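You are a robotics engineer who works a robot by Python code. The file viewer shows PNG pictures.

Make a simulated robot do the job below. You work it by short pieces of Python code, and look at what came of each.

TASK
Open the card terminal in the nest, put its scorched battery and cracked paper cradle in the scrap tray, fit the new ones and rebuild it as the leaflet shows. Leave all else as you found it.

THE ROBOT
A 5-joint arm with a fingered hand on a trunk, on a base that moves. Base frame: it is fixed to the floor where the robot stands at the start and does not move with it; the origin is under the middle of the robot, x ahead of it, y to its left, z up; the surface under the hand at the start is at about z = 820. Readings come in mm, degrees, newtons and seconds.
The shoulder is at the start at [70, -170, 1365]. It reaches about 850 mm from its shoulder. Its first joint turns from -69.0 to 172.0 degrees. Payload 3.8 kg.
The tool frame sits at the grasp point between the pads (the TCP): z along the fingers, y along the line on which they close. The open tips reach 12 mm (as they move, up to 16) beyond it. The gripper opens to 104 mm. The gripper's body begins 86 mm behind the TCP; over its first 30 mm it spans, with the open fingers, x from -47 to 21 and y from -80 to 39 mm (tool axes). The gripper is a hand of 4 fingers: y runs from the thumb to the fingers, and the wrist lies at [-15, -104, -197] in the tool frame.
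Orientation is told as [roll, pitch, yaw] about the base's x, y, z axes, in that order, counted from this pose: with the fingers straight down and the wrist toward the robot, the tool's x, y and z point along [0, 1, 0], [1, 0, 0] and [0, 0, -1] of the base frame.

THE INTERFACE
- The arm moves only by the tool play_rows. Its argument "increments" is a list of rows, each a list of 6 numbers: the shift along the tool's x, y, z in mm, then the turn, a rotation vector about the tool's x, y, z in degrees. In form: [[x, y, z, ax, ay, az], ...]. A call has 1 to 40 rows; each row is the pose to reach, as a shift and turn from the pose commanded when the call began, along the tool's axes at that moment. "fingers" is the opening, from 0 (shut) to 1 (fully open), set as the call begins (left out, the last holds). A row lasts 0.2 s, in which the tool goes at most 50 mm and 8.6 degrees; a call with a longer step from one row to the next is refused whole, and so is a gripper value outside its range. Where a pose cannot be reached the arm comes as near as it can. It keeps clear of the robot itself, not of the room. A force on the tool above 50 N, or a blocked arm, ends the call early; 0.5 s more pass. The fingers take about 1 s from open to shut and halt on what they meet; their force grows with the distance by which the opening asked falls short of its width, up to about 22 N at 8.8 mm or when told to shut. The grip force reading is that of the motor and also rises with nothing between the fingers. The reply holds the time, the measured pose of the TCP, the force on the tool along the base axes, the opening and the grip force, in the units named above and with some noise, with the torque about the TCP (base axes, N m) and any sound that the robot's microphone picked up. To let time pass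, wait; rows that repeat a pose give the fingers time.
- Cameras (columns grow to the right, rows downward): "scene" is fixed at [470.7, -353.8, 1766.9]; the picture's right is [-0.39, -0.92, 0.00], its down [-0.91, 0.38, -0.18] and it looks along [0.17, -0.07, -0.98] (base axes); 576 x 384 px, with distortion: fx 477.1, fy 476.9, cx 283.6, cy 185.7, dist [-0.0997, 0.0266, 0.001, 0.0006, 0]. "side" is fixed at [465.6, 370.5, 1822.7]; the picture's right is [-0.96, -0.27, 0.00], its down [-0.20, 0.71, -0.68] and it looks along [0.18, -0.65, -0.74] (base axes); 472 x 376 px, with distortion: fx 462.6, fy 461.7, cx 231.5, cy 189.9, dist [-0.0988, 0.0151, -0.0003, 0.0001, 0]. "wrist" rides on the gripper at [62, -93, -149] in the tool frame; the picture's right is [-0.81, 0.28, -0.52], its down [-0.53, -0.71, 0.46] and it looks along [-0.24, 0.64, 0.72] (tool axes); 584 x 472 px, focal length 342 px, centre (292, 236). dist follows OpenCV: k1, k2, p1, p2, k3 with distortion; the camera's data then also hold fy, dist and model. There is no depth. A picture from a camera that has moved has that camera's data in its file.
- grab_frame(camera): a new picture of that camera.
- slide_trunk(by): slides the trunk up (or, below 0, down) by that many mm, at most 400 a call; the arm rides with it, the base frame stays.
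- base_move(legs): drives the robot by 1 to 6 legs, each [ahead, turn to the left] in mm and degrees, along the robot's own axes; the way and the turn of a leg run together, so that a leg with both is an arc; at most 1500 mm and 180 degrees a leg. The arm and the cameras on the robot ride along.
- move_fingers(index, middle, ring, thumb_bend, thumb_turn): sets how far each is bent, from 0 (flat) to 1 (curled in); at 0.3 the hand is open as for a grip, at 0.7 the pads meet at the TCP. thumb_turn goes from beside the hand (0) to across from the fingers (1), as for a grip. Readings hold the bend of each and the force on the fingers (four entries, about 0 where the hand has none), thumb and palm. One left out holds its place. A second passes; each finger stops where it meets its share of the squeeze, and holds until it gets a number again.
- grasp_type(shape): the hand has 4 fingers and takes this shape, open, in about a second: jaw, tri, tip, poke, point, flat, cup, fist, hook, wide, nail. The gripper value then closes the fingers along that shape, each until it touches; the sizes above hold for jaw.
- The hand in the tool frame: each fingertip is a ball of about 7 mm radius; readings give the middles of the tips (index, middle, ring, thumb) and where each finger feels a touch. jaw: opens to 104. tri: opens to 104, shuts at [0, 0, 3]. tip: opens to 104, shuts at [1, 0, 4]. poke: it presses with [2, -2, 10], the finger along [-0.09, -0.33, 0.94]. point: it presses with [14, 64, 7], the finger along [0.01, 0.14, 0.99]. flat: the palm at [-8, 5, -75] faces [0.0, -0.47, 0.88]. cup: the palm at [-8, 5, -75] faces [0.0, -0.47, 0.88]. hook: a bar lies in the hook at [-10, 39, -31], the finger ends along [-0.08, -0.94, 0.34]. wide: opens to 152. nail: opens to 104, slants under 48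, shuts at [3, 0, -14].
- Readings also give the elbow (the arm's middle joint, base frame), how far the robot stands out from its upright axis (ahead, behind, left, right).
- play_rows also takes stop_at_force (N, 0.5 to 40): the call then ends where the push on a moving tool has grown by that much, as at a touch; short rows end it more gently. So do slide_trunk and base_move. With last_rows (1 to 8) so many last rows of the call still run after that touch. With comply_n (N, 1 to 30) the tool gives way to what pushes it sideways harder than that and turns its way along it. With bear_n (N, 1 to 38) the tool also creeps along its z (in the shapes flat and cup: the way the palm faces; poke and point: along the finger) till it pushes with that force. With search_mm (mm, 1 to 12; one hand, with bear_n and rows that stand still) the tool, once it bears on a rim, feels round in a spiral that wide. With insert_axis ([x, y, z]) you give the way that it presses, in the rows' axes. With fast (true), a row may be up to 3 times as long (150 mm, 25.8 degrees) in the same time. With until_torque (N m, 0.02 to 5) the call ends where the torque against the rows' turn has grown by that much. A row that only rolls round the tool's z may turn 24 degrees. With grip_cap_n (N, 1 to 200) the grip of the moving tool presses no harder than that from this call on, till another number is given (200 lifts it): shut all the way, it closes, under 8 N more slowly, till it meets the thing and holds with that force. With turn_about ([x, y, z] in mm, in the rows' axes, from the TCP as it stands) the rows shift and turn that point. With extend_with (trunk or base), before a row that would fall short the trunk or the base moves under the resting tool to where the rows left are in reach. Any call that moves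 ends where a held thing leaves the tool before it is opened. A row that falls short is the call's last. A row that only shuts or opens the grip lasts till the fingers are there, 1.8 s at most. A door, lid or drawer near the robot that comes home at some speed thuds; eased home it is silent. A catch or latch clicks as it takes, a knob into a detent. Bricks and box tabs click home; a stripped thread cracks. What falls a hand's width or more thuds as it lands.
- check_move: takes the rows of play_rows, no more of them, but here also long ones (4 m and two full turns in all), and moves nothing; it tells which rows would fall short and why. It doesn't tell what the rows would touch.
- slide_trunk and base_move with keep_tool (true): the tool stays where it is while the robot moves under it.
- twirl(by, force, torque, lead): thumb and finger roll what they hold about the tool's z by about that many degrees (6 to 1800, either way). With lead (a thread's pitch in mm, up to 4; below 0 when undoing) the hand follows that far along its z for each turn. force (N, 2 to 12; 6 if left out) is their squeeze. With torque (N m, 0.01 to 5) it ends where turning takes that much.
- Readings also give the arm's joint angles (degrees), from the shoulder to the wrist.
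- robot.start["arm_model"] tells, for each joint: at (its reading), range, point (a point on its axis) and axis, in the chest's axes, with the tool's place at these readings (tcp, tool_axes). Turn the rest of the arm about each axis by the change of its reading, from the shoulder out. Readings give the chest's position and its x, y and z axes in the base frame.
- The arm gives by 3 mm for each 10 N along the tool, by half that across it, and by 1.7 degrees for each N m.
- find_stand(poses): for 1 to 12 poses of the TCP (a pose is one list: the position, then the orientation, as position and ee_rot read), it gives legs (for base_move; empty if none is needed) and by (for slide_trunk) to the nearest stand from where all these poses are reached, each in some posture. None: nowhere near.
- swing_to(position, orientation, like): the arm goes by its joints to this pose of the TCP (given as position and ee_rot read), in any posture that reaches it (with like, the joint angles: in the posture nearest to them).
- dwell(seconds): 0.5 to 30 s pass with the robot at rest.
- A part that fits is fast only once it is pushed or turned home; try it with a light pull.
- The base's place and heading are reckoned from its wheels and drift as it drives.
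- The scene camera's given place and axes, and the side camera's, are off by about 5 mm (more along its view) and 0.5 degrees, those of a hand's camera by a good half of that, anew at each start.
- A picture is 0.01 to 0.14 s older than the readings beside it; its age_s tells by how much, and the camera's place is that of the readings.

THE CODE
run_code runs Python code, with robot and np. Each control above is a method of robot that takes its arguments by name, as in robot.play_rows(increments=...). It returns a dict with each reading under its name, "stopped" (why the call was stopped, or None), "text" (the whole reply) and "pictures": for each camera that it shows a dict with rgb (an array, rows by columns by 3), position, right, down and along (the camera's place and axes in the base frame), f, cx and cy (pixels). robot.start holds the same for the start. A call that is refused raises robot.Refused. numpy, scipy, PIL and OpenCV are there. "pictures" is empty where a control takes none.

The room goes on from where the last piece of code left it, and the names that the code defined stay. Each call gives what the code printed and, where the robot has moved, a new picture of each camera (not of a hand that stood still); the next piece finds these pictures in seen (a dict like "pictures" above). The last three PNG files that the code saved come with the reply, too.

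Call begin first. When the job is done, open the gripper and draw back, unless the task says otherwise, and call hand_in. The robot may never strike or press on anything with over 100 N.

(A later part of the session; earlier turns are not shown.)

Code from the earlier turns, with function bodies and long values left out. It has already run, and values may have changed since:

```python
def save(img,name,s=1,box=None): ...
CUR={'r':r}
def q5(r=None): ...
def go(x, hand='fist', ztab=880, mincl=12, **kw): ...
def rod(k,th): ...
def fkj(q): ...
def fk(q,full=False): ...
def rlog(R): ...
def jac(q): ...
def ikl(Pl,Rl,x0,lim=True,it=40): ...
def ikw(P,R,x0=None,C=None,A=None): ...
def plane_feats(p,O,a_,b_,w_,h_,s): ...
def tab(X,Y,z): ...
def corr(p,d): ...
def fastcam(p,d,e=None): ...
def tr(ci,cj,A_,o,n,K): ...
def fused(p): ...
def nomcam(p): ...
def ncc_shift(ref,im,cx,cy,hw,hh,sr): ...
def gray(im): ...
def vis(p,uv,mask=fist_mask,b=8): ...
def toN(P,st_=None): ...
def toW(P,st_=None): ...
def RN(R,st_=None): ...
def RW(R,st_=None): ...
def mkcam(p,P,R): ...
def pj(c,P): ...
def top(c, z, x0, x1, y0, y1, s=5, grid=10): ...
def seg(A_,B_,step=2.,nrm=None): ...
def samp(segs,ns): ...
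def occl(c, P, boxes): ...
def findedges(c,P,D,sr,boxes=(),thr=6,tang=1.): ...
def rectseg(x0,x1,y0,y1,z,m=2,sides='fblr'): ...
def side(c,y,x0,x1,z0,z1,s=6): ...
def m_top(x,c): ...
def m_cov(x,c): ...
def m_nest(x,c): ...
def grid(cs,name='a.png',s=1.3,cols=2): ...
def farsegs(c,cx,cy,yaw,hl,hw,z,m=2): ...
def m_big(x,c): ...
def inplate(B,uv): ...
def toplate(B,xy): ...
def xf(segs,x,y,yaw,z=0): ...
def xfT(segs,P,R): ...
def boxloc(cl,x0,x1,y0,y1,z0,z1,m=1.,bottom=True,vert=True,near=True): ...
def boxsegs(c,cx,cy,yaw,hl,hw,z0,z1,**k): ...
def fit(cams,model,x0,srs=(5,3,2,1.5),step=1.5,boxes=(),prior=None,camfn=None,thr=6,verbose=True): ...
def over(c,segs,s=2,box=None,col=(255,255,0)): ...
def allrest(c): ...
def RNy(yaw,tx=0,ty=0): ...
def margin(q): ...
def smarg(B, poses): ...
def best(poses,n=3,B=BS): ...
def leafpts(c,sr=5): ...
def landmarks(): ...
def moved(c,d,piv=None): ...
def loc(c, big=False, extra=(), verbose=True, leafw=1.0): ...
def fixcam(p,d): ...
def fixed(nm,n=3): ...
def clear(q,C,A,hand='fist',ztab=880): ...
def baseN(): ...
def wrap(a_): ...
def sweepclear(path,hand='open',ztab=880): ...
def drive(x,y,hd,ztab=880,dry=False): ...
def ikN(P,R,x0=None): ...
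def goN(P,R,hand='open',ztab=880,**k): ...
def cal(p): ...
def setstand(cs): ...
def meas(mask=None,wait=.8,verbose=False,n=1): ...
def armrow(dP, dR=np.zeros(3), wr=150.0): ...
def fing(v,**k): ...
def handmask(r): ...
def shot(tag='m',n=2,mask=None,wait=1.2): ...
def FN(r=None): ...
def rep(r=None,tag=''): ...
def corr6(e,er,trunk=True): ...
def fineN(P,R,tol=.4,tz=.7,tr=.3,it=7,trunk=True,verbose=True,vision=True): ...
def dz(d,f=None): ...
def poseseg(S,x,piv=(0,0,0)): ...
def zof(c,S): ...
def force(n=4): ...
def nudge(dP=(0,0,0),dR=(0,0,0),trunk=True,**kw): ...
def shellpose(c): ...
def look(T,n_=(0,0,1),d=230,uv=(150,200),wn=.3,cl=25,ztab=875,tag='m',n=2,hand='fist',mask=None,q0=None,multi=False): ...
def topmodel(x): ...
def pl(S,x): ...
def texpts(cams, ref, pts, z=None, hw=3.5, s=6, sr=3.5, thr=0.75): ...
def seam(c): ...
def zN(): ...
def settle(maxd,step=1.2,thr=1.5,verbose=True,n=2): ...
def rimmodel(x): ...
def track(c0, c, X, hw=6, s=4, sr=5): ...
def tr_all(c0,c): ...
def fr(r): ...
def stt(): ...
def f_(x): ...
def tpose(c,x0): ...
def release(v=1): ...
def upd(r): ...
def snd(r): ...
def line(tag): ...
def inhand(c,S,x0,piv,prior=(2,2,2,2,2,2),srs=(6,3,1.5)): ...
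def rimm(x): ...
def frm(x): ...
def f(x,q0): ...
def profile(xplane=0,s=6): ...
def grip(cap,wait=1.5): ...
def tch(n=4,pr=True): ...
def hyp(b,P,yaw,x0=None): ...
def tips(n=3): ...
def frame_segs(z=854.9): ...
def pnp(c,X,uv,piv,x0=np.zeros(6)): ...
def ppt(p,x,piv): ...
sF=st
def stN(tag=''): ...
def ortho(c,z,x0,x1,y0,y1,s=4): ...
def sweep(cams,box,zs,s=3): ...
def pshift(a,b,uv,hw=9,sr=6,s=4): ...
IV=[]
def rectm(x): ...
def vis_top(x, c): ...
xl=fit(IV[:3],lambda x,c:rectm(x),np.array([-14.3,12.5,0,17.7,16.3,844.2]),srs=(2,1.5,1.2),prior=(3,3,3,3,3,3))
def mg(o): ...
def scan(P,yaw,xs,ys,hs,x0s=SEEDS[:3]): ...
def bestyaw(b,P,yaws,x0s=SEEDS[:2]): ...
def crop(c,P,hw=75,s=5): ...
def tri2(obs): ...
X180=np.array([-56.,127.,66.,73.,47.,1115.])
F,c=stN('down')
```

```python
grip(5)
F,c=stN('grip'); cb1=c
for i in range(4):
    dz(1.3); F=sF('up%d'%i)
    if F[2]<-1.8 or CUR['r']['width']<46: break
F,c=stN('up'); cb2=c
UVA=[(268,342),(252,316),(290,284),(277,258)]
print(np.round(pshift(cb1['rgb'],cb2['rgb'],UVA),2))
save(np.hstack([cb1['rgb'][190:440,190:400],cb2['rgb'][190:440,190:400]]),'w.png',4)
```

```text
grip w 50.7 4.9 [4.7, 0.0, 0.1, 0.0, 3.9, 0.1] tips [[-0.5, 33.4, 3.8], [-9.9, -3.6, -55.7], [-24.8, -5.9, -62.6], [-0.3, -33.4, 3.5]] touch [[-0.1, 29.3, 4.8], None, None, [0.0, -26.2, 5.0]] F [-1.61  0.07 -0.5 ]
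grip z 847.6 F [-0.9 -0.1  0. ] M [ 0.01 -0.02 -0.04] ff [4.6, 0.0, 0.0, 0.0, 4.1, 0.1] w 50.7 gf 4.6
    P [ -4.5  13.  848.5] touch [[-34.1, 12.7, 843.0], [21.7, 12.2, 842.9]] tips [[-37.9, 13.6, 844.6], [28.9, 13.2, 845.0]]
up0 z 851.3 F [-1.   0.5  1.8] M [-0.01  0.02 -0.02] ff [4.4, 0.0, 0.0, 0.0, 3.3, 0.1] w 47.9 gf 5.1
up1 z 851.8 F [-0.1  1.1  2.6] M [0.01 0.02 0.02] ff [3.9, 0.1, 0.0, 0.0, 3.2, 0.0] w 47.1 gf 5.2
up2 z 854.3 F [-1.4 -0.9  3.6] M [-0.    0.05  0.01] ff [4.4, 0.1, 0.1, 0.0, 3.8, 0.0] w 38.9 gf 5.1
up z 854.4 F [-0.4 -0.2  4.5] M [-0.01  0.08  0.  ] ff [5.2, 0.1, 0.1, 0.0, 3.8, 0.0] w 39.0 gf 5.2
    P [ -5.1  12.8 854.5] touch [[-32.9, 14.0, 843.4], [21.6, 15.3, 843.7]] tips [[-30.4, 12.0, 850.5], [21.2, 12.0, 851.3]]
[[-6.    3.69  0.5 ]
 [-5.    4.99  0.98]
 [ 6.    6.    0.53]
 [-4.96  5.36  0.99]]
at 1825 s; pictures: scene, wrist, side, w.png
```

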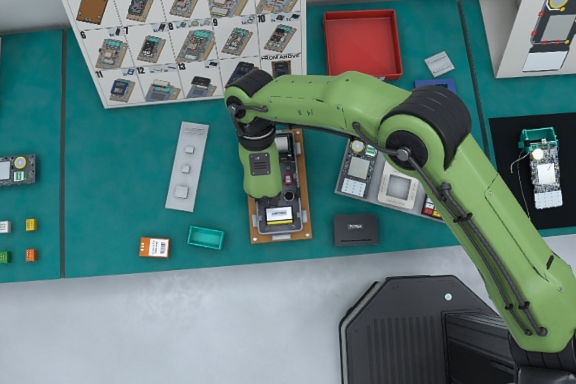

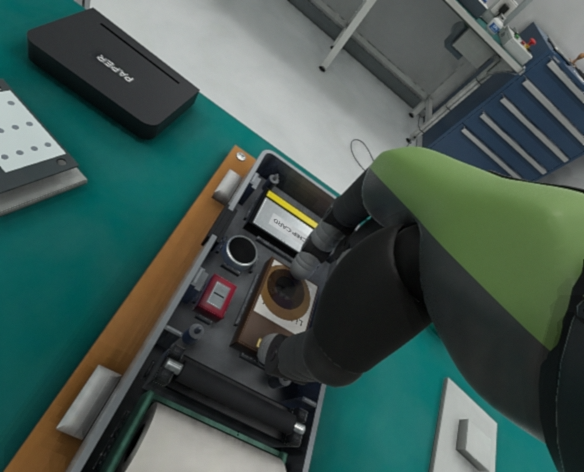

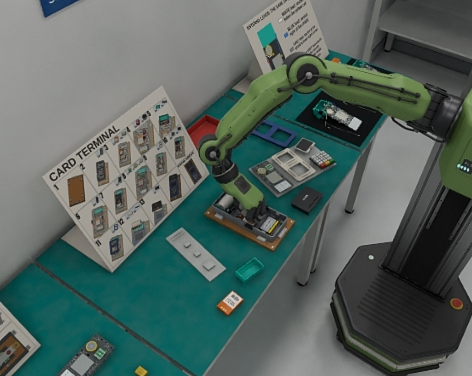

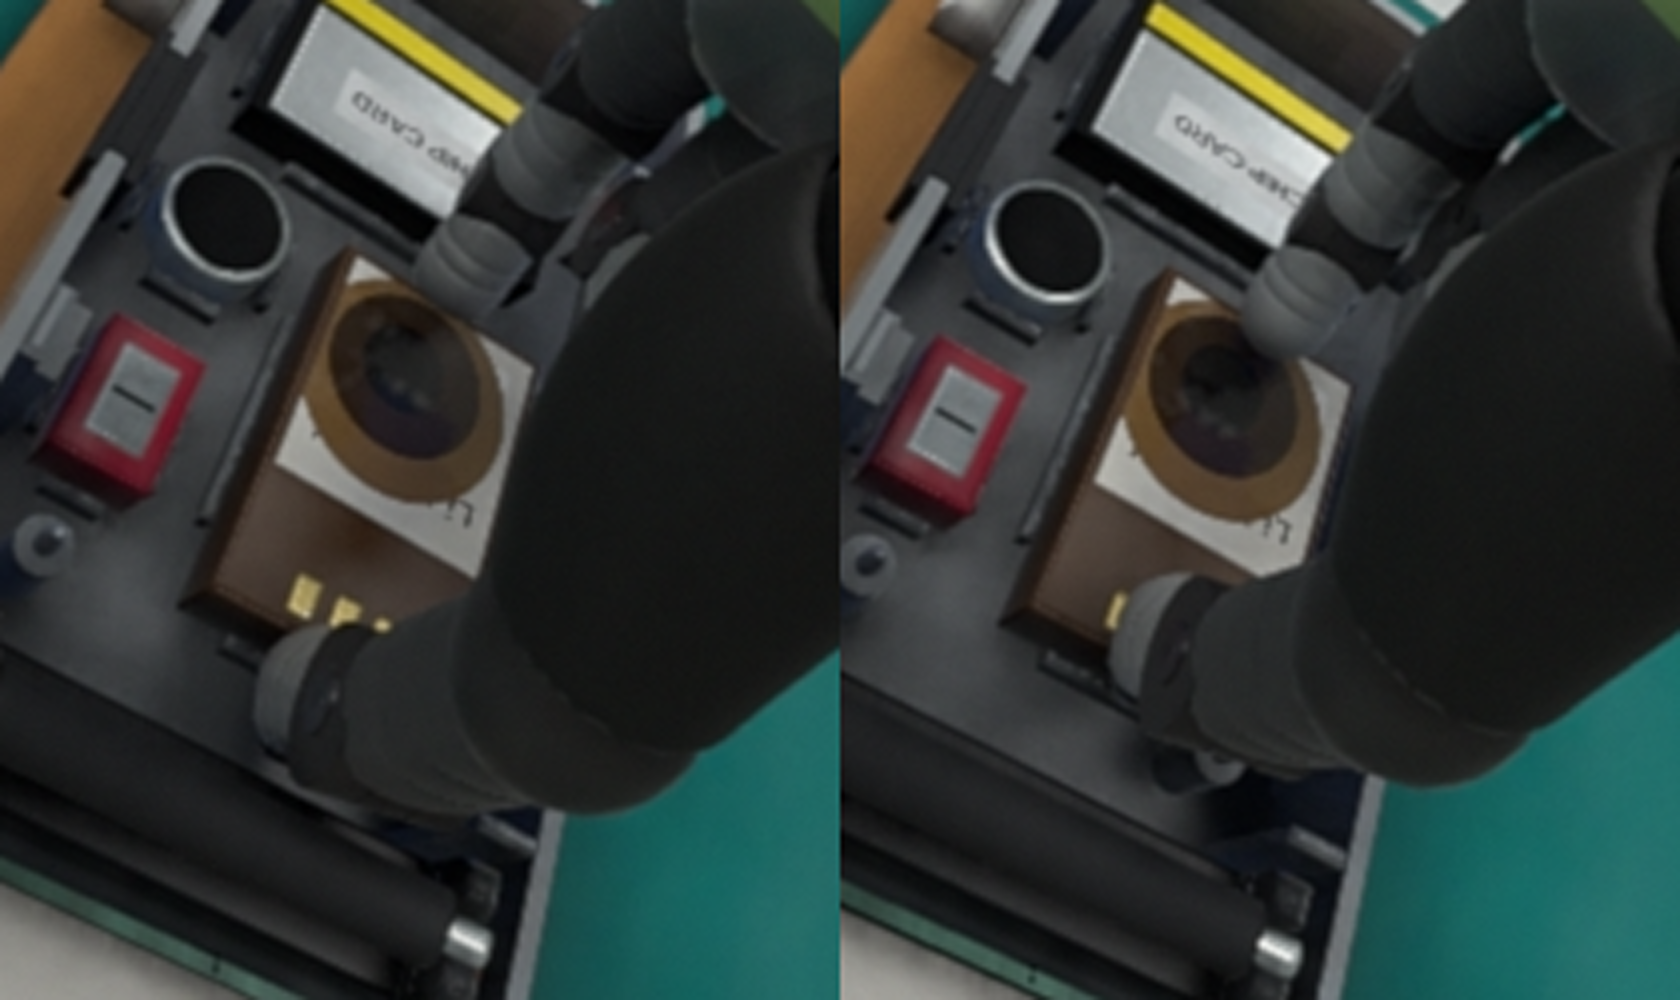

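```python
dz(3); release(0.6); dz(3); fing(0.53); tips(2)
c=fineN(np.array([-4.1,12.6,857.]),RNy(180),tol=0.35,tz=1.5,tr=0.4,it=6)
out=settle(c['P'][2]-845.3,step=0.8,thr=5,n=1)
F,c=stN('down'); cb0=c
```

```text
released w 63.5 [0.0, 0.0, 0.1, 0.0, 2.4, 0.0] [('touch', [None, None, None, [2.7, -47.2, 3.9]])]
bend [0.49, 0.93, 0.95, 0.5, 1.0] idx [-0.1 33.8  3.3] mid [ -8.8  -4.3 -47.3] ring [-24.9  -7.5 -55. ] thb [  0.7 -35.1   3.9]
fine 0 err [-0.17  0.05  1.24] [ 0.02  0.11 -0.18]
settle 858.0:0.7 856.4:0.6 856.4:-1.0 855.5:-0.1 854.1:0.5 854.1:-0.4 853.3:-0.2 851.9:-0.6 852.0:0.2 849.7:-0.3 848.8:0.1 848.4:0.0 849.7:0.8 847.9:1.0 847.8:2.4 847.7:2.0 847.2:2.4 F [-0.43 -0.89  2.4  -0.02  0.02  0.01]
down z 846.8 F [ 0.  -0.6  2.5] M [0.02 0.06 0.05] ff [5.7, 0.0, 0.0, 0.1, 1.4, 0.1] w 57.9 gf 0.1
    P [ -4.8  12.1 847.1] touch [[-42.5, 10.2, 843.2], [40.2, 11.7, 853.6]] tips [[-38.8, 12.5, 844.0], [30.8, 12.3, 844.3]]
at 1847 s; pictures: scene, wrist, side
```

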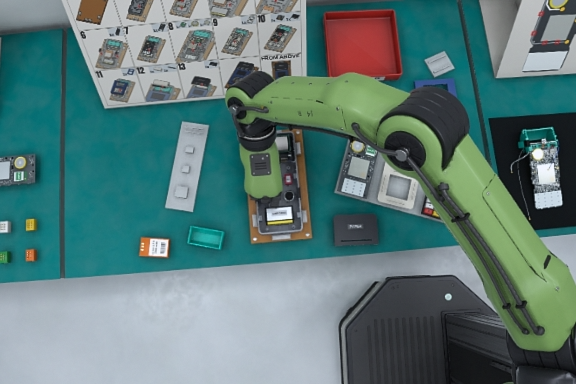

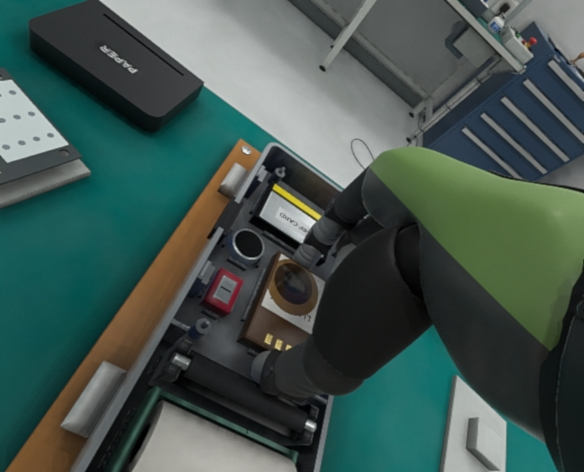

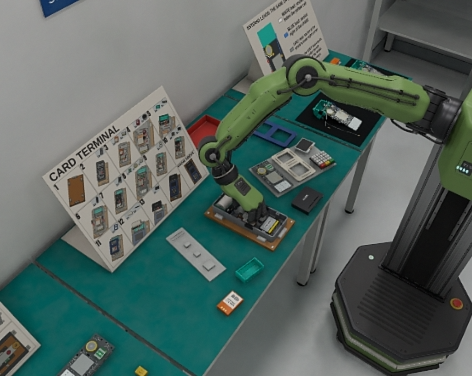

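```python
grip(2.5)
F,c=stN('light')
out=settle(3.0,step=0.8,thr=6.5,n=1)
F,c=stN('deep')
grip(9)
F,c=stN('grip'); cb1=c
```

```text
grip w 52.9 2.6 [3.3, 0.0, 0.0, 0.0, 1.8, 0.0] tips [[-0.9, 34.0, 4.0], [-9.5, -4.1, -51.4], [-24.4, -7.5, -59.7], [0.2, -34.1, 3.1]] touch [[0.1, 31.4, 3.3], None, None, [-0.3, -27.0, 2.5]] F [-0.75 -0.27  0.1 ]
light z 845.5 F [-1.2  0.1  1.3] M [ 0.01  0.06 -0.02] ff [3.2, 0.0, 0.0, 0.1, 1.7, 0.1] w 52.9 gf 2.4
    P [ -4.7  12.1 846.3] touch [[-36.6, 12.8, 843.5], [22.5, 11.8, 843.1]] tips [[-38.7, 13.1, 842.4], [29.4, 11.8, 843.1]]
settle 846.5:2.3 845.4:2.0 845.4:3.2 845.3:4.9 F [-0.17  0.47  4.9   0.    0.11  0.01]
deep z 845.3 F [-0.4 -0.1  4.4] M [0.   0.12 0.02] ff [6.4, 0.0, 0.0, 0.0, 2.0, 0.0] w 53.1 gf 2.4
    P [ -4.7  12.  845.1] touch [[-38.5, 11.2, 837.7], [22.6, 11.9, 841.9]] tips [[-38.7, 13.0, 841.1], [29.4, 11.6, 841.9]]
grip w 50.6 8.7 [11.4, 0.0, 0.0, 0.1, 8.9, 0.0] tips [[-0.1, 32.9, 3.2], [-8.8, -2.4, -57.6], [-24.9, -4.3, -65.1], [0.3, -33.0, 3.3]] touch [[-0.6, 30.1, 6.1], None, None, [0.1, -28.3, 2.5]] F [ 0.26 -0.44  5.2 ]
grip z 845.1 F [-1.3 -0.9  4.8] M [-0.01  0.03 -0.02] ff [11.2, 0.1, 0.0, 0.1, 8.9, 0.1] w 50.6 gf 9.2
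    P [ -4.9  12.4 844.8] touch [[-33.4, 13.0, 839.2], [23.6, 12.7, 841.5]] tips [[-37.8, 12.6, 841.5], [28.1, 12.0, 841.5]]
at 1860 s; pictures: scene, wrist, side
```

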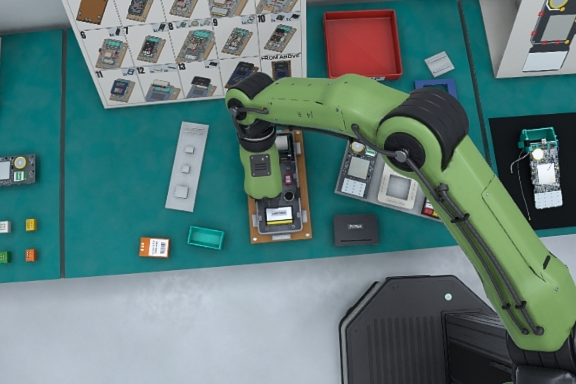

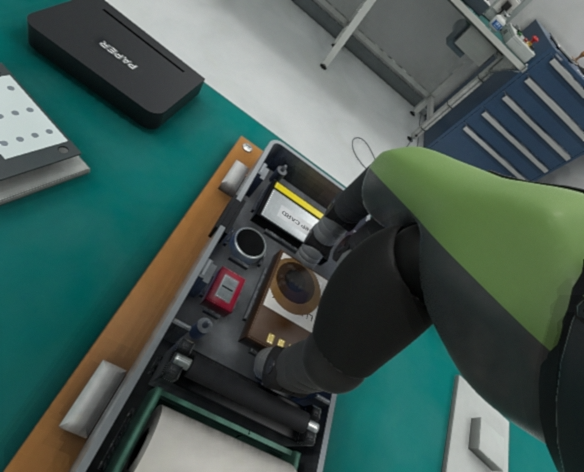

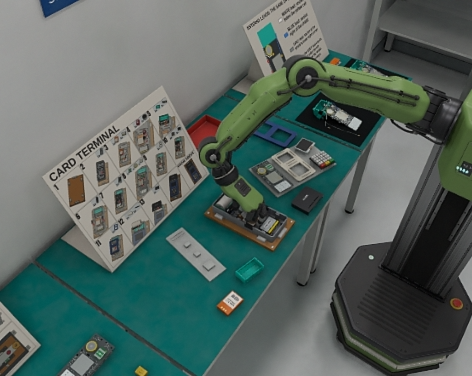

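```python
import inspect
UVA=[(268,342),(252,316),(290,284),(277,258)]
for i in range(5):
    dz(1.3); F=sF('up%d'%i,2)
    if F[2]<-1.6: break
F,cb2=stN('after')
print(np.round(pshift(cb1['rgb'],cb2['rgb'],UVA),2))
grid([cb1,cb2],'a.png',1.5)
```

```text
up0 z 845.1 F [ 0.1 -0.4  3. ] M [ 0.   -0.02 -0.02] ff [10.6, 0.0, 0.0, 0.0, 9.1, 0.1] w 50.5 gf 8.7
up1 z 845.3 F [-1.5 -1.3  1.2] M [ 0.01 -0.01 -0.02] ff [9.7, 0.2, 0.0, 0.1, 8.6, 0.0] w 50.5 gf 8.9
up2 z 846.8 F [-1.4 -1.1 -0. ] M [-0.01  0.02 -0.02] ff [9.5, 0.0, 0.0, 0.0, 8.3, 0.0] w 50.1 gf 8.9
up3 z 847.1 F [-1.9 -0.3 -0.5] M [-0.02  0.04 -0.02] ff [9.8, 0.1, 0.0, 0.0, 8.2, 0.0] w 49.9 gf 9.1
up4 z 847.8 F [-1.6 -1.5 -0.4] M [-0.01  0.03 -0.03] ff [9.8, 0.0, 0.1, 0.0, 8.0, 0.0] w 49.9 gf 9.0
after z 847.8 F [-1.2 -1.5 -0.4] M [-0.01  0.04 -0.02] ff [9.7, 0.0, 0.1, 0.0, 8.1, 0.0] w 49.9 gf 8.8
    P [ -4.7  12.3 848.3] touch [[-34.2, 12.3, 844.3], [22.0, 12.3, 845.3]] tips [[-37.6, 12.5, 845.1], [28.3, 11.8, 845.0]]
[[-1.33 -0.26  0.99]
 [-1.05 -0.06  0.98]
 [ 0.21  0.68  0.72]
 [-0.97  0.1   0.99]]
at 1870 s; pictures: scene, wrist, side, a.png
```

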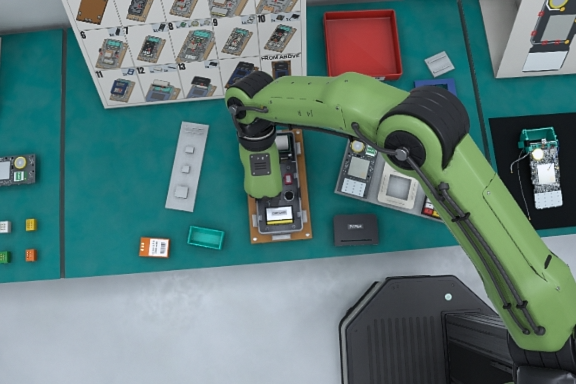

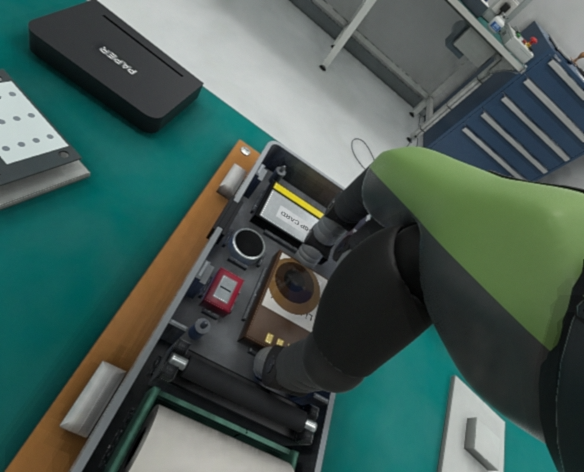

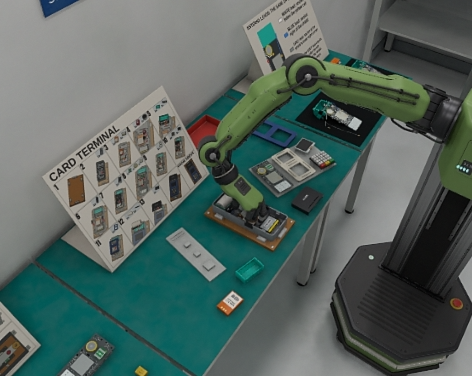

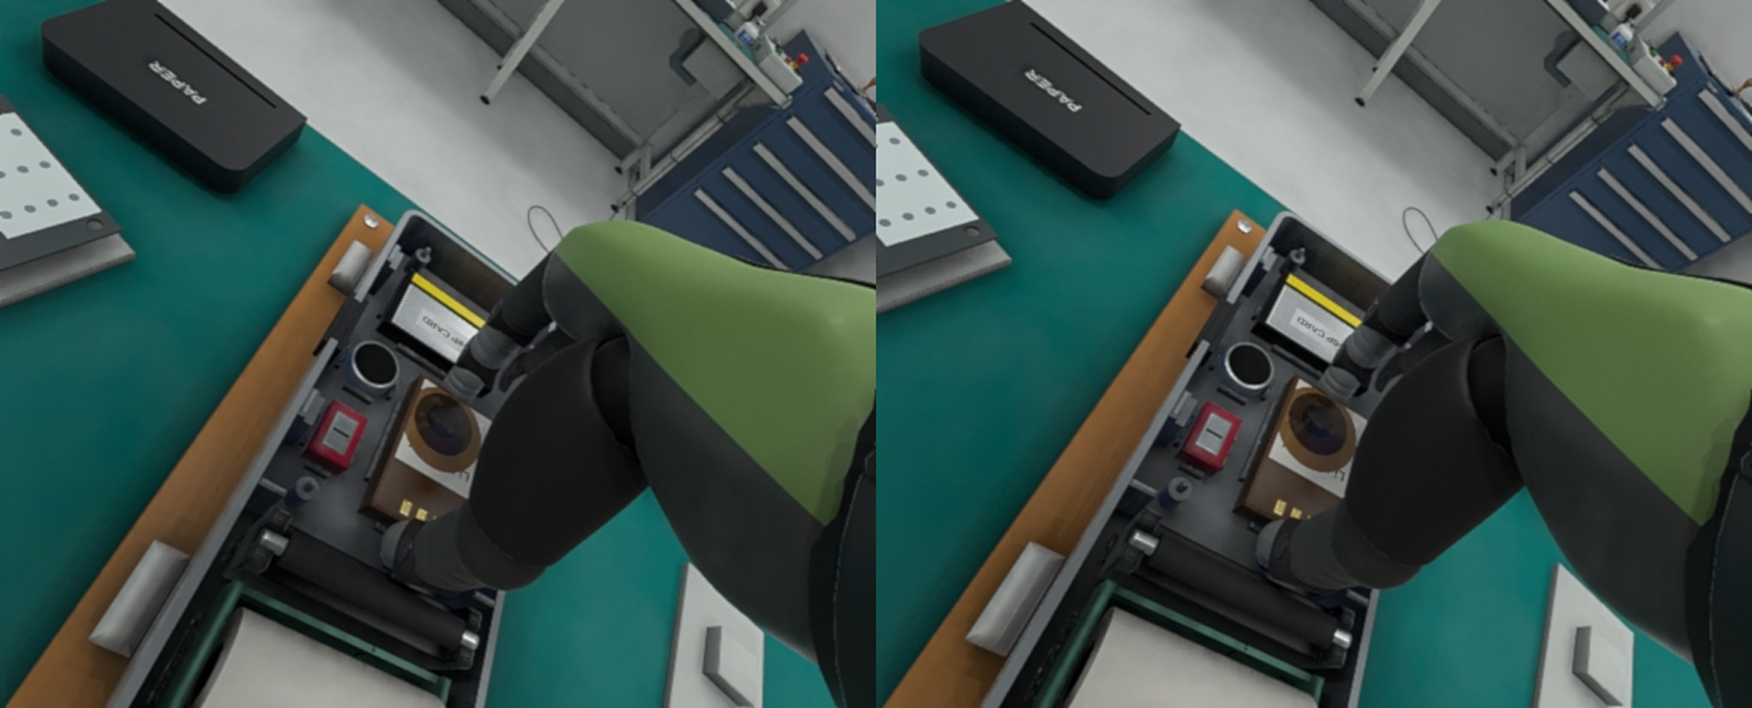

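```python
for i in range(6):
    dz(1.5 if i<3 else 4); F=sF('up%d'%i,2)
    if F[2]<-1.6: break
F,cb3=stN('after')
print(np.round(pshift(cb2['rgb'],cb3['rgb'],UVA),2))
grid([cb2,cb3],'a.png',1.5)
```

```text
up0 z 849.6 F [-1.2 -0.4 -2.4] M [ 0.    0.07 -0.02] ff [9.6, 0.0, 0.0, 0.0, 8.2, 0.1] w 49.9 gf 9.2
after z 849.6 F [-1.3 -0.  -2.4] M [-0.    0.07 -0.  ] ff [9.6, 0.0, 0.1, 0.0, 8.2, 0.0] w 49.9 gf 9.0
    P [ -4.7  12.1 849.5] touch [[-33.9, 12.5, 845.2], [23.2, 12.9, 846.5]] tips [[-37.6, 12.3, 846.4], [28.3, 11.7, 846.1]]
[[ 0.02  0.26  0.99]
 [ 0.    0.21  0.99]
 [ 0.46 -0.19  0.9 ]
 [ 0.09  0.25  1.  ]]
at 1874 s; pictures: scene, wrist, side, a.png
```

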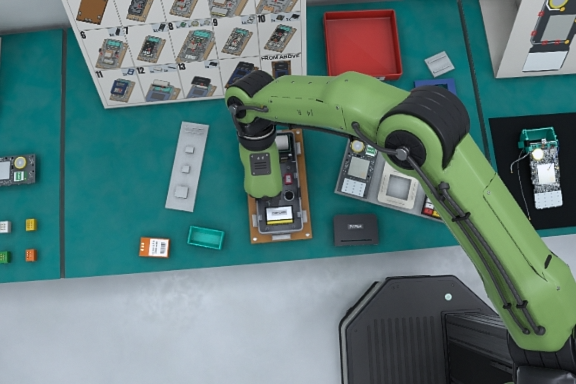

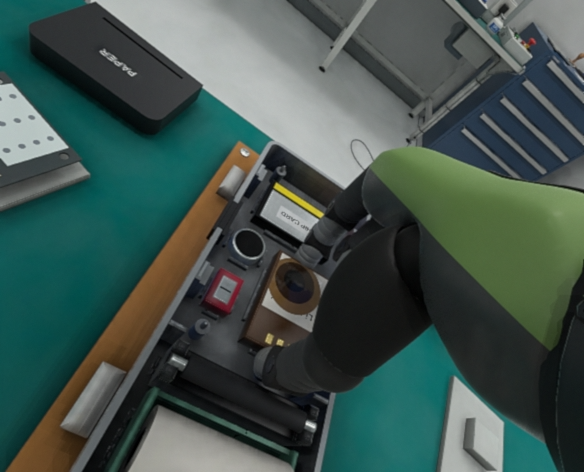

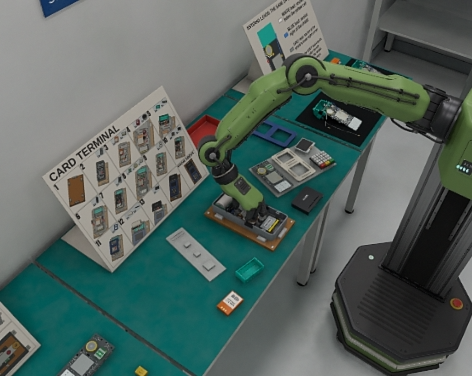

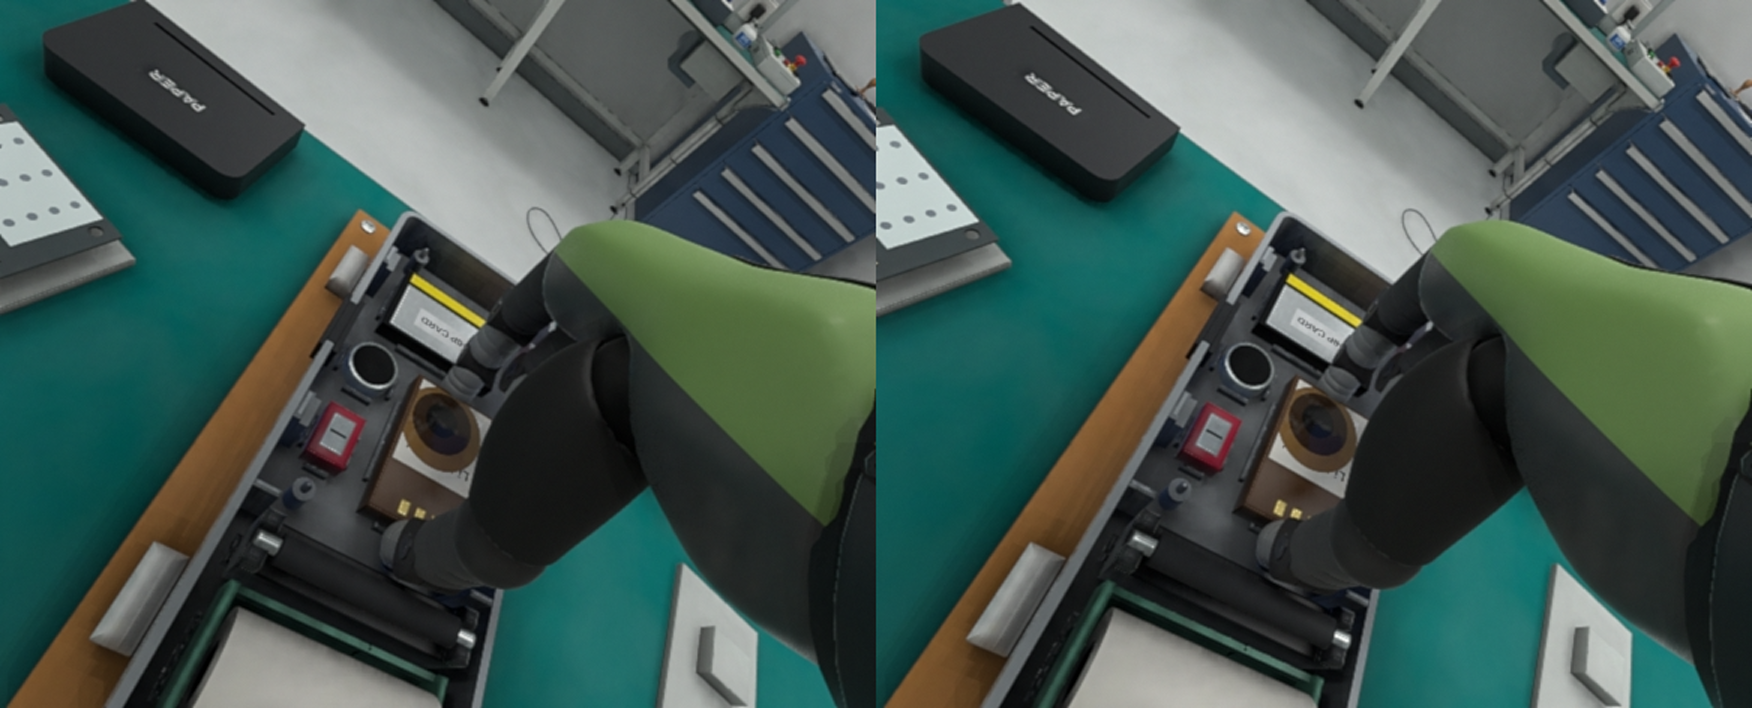

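```python
for i in range(3):
    dz(-1.3); F=sF('dn%d'%i,2)
    if F[2]>0.3: break
F,cb4=stN('after')
T=tips(2)
for t in T: print(np.round(cb4['P']+cb4['R']@t,1))
print(CUR['r']['bend'])
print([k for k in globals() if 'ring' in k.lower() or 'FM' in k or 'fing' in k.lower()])
```

```text
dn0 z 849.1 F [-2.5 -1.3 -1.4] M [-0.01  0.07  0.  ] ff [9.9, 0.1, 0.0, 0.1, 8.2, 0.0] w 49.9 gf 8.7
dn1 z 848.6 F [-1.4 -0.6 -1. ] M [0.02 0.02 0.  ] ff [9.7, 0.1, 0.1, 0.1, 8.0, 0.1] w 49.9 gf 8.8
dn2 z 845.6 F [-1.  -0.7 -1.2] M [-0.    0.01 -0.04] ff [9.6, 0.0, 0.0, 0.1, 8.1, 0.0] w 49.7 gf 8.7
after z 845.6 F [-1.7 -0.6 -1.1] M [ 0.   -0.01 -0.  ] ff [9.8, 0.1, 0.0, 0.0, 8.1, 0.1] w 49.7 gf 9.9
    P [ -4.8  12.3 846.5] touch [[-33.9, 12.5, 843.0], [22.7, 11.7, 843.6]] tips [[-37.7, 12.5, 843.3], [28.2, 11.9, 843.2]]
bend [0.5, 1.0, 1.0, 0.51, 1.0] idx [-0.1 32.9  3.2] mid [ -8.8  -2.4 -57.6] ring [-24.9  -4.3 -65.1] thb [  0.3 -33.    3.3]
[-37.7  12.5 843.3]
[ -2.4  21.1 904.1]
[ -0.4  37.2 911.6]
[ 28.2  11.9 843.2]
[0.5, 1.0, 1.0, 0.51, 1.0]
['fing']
at 1883 s; pictures: scene, wrist, side
```

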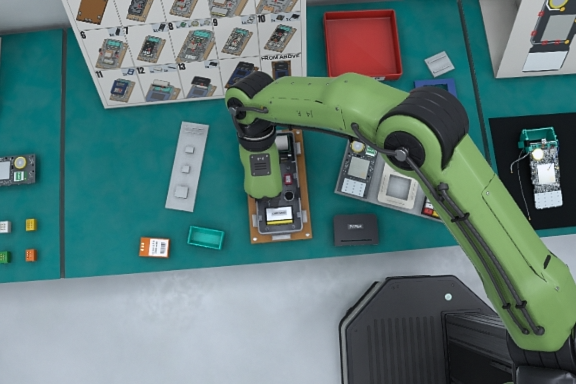

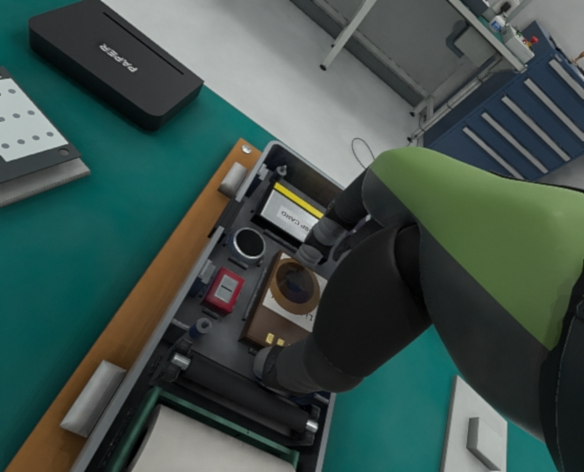

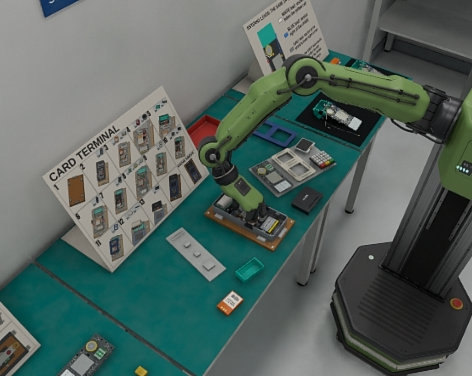

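```python
for i in range(3):
    dz(-1.2); F=sF('dn%d'%i,2)
    if F[2]>0.0: break
print(len(IV),[np.round(c['position'],0).tolist() for c in IV])
ims=[top(c,855.8,-100,100,-50,50,4,20) for c in IV[:4]]
save(np.hstack(ims),'a.png')
```

```text
dn0 z 844.9 F [-1.3 -0.2 -1. ] M [-0.02 -0.01 -0.02] ff [9.8, 0.0, 0.0, 0.1, 8.2, 0.0] w 50.0 gf 8.4
dn1 z 844.5 F [-0.1 -0.1  2.2] M [ 0.01 -0.04 -0.03] ff [10.0, 0.1, 0.0, 0.1, 8.5, 0.0] w 50.0 gf 9.2
4 [[-57.0, 52.0, 1043.0], [-79.0, -45.0, 1019.0], [-11.0, -86.0, 1011.0], [-20.0, -37.0, 1016.0]]
at 1886 s; pictures: scene, wrist, side, a.png
```

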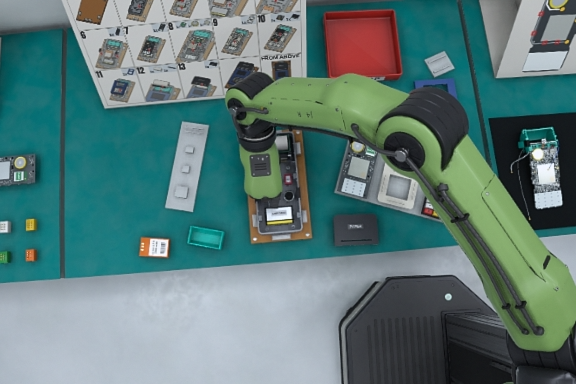

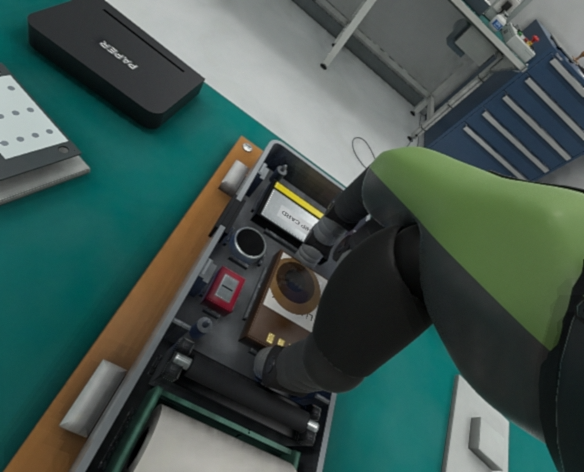

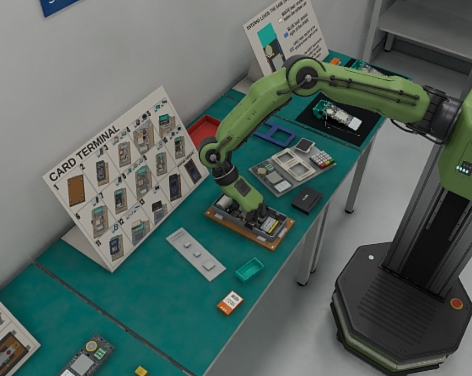

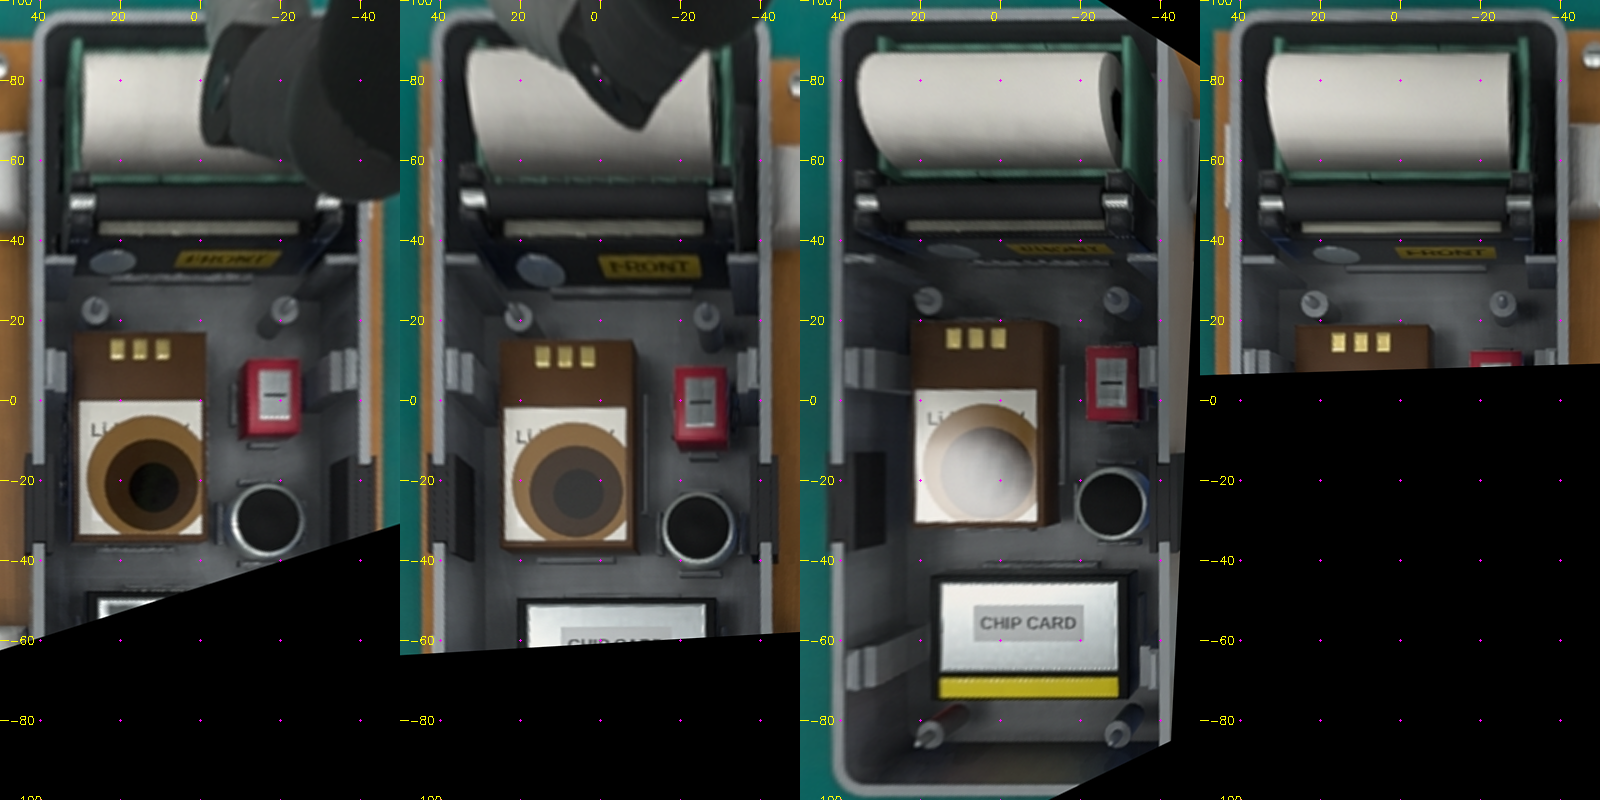

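```python
cb5=meas()
def rn(b,**k):
    r=upd(robot.move_fingers(ring=float(b),**k)); r=upd(robot.dwell(seconds=.5))
    P_,R_=cb5['P'],cb5['R']
    print('ring',b,'bend',r['bend'],'tipN',np.round(P_+R_@np.array(r['fingertips'][2]),1),'ff',r['finger forces'],'F',np.round(FN(),1),'w',r['width'],'touch',[None if t is None else np.round(P_+R_@np.array(t),1).tolist() for t in (r.get('touch') or [])],r['stopped'])
    return r
print(cb5['P'])
for b in (0.93,0.87,0.82):
    r=rn(b)
    if r['finger forces'][2]>0.6: break
```

```text
[ -4.79  12.41 844.81]
ring 0.93 bend [0.5, 1.0, 0.98, 0.51, 1.0] tipN [  2.1  36.6 904.9] ff [9.9, 0.0, 0.0, 0.0, 8.5, 0.1] F [-0.5 -0.3  3.1] w 50.5 touch [[-33.8, 13.1, 840.2], None, None, [23.0, 11.9, 841.2]] None
ring 0.87 bend [0.5, 1.0, 0.95, 0.51, 1.0] tipN [  3.3  37.3 899.9] ff [9.9, 0.0, 0.0, 0.0, 8.6, 0.1] F [-0.6 -1.4  2.7] w 50.5 touch [[-34.0, 12.3, 841.1], None, None, [22.8, 11.4, 841.8]] None
ring 0.82 bend [0.5, 1.0, 0.92, 0.51, 1.0] tipN [  3.9  37.3 893.7] ff [10.0, 0.0, 0.0, 0.0, 8.5, 0.1] F [-1.  -0.6  2.6] w 50.5 touch [[-33.7, 11.8, 840.6], None, None, [23.1, 12.4, 841.7]] None
at 1891 s; pictures: scene, wrist, side
```

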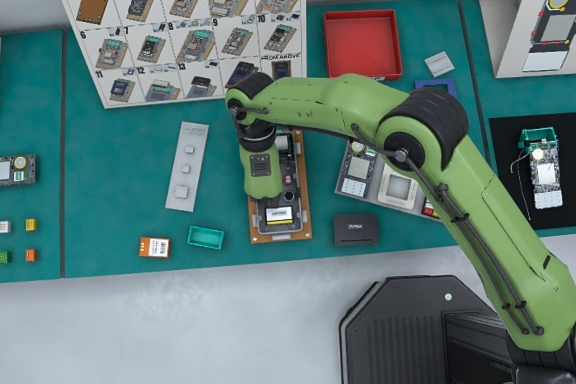

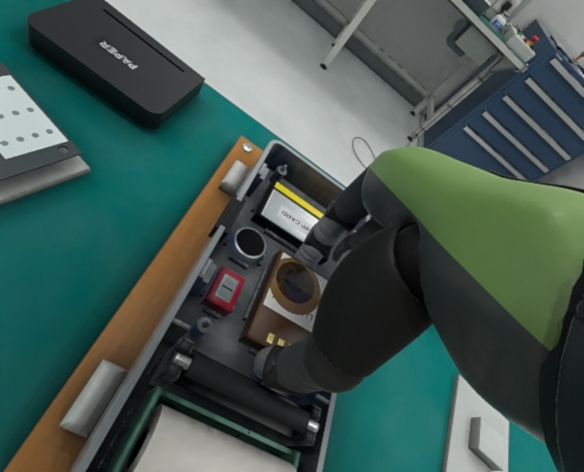

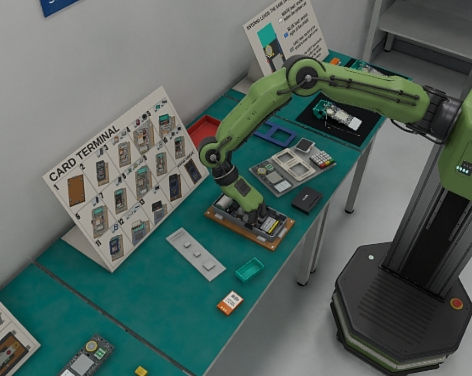

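```python
for b in (0.76,0.70,0.66,0.62):
    r=rn(b)
    z_=(cb5['P']+cb5['R']@np.array(r['fingertips'][2]))[2]
    if r['finger forces'][2]>0.6 or z_<868: break
```

```text
ring 0.76 bend [0.5, 1.0, 0.88, 0.51, 1.0] tipN [  3.5  37.7 887.9] ff [10.0, 0.1, 0.1, 0.0, 8.6, 0.1] F [-1.1 -0.6  2.2] w 50.5 touch [[-33.7, 12.7, 840.4], None, None, [23.6, 12.4, 842.1]] None
ring 0.7 bend [0.5, 1.0, 0.85, 0.51, 1.0] tipN [  1.7  36.8 882.1] ff [10.0, 0.0, 0.0, 0.0, 8.6, 0.0] F [-0.2 -0.4  2.8] w 50.5 touch [[-34.0, 12.2, 840.7], None, None, [23.5, 12.0, 841.8]] None
ring 0.66 bend [0.5, 1.0, 0.82, 0.51, 1.0] tipN [ -2.4  39.  875.3] ff [9.9, 0.0, 0.0, 0.0, 8.5, 0.0] F [-1.  -0.6  2.8] w 50.5 touch [[-33.5, 12.7, 841.2], None, None, [23.3, 11.8, 842.7]] None
ring 0.62 bend [0.5, 1.0, 0.78, 0.51, 1.0] tipN [ -6.3  39.5 868.8] ff [10.1, 0.0, 0.0, 0.0, 8.7, 0.0] F [-1.6 -1.   2.5] w 50.5 touch [[-33.8, 12.4, 840.6], None, None, [24.0, 12.3, 842.2]] None
at 1896 s; pictures: scene, wrist, side
```

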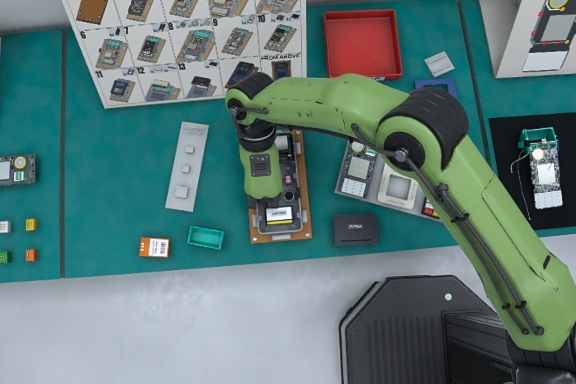

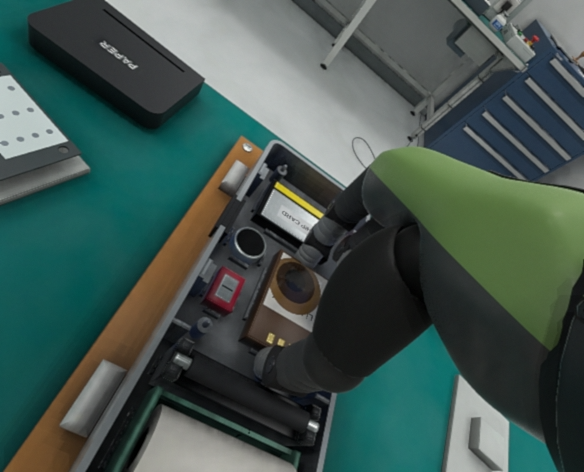

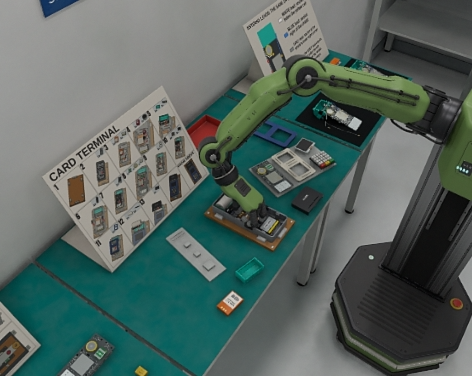

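```python
r=rn(0.6)
F=sF('x')
```

```text
ring 0.6 bend [0.5, 1.0, 0.75, 0.51, 1.0] tipN [ -9.5  39.4 863.6] ff [9.7, 0.0, 0.3, 0.0, 8.6, 0.0] F [-1.2 -0.7  3. ] w 50.5 touch [[-33.4, 13.2, 841.1], None, [-27.4, 41.2, 856.1], [22.9, 12.2, 841.4]] None
x z 844.5 F [-0.7 -0.2  2.7] M [ 0.01  0.   -0.02] ff [9.8, 0.0, 0.5, 0.1, 8.6, 0.0] w 50.5 gf 9.6
at 1899 s; pictures: scene, wrist, side
```

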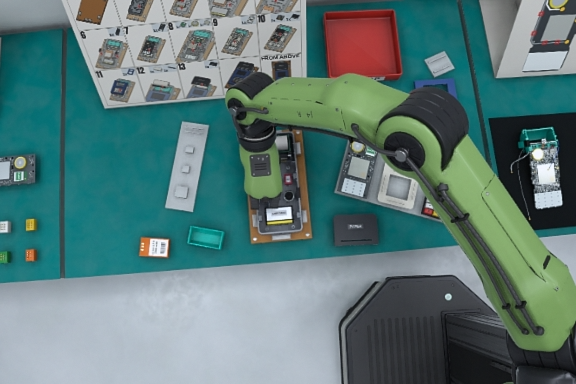

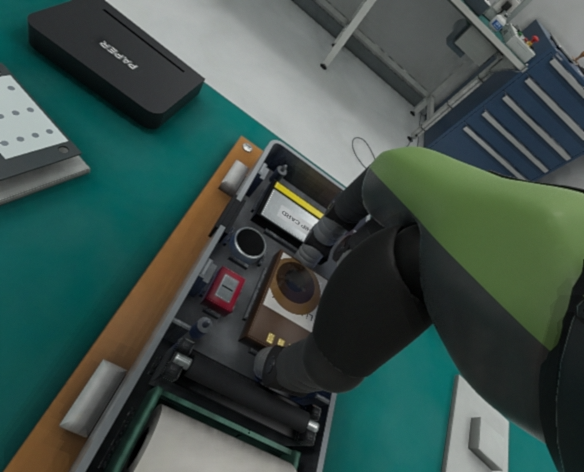

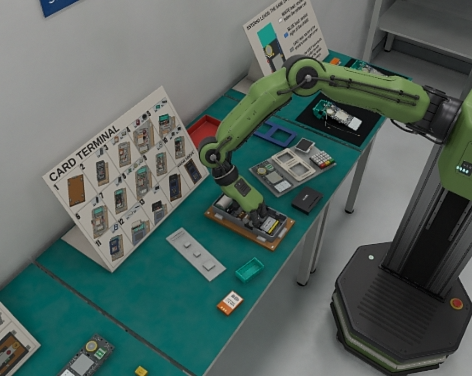

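```python
r=rn(0.58)
F,cb6=stN('x')
print(np.round(pshift(cb5['rgb'],cb6['rgb'],UVA+[(225,290),(248,245),(180,362),(283,175)]),2))
```

```text
ring 0.58 bend [0.5, 1.0, 0.74, 0.51, 1.0] tipN [-13.4  38.7 861.2] ff [9.4, 0.1, 5.5, 0.0, 8.1, 0.0] F [-0.9 -0.3  4. ] w 50.6 touch [[-34.0, 12.4, 840.7], None, [-15.0, 41.2, 854.8], [22.7, 11.9, 842.5]] None
x z 845.1 F [-1.1 -1.   2.6] M [ 0.19  0.04 -0.04] ff [9.5, 0.0, 5.5, 0.0, 8.2, 0.0] w 50.6 gf 11.7
    P [ -4.6  12.7 845.5] touch [[-33.7, 12.8, 841.5], [-15.1, 41.1, 855.4], [21.9, 12.3, 843.5]] tips [[-37.5, 13.0, 842.2], [28.4, 12.3, 842.2]]
[[-0.74  0.03  0.99]
 [-0.68 -0.16  0.99]
 [-0.87  0.87  0.62]
 [-0.75  0.09  1.  ]
 [-0.6  -0.02  0.95]
 [-0.56  0.06  1.  ]
 [-0.2  -0.01  0.99]
 [-0.68  0.17  0.99]]
at 1902 s; pictures: scene, wrist, side
```

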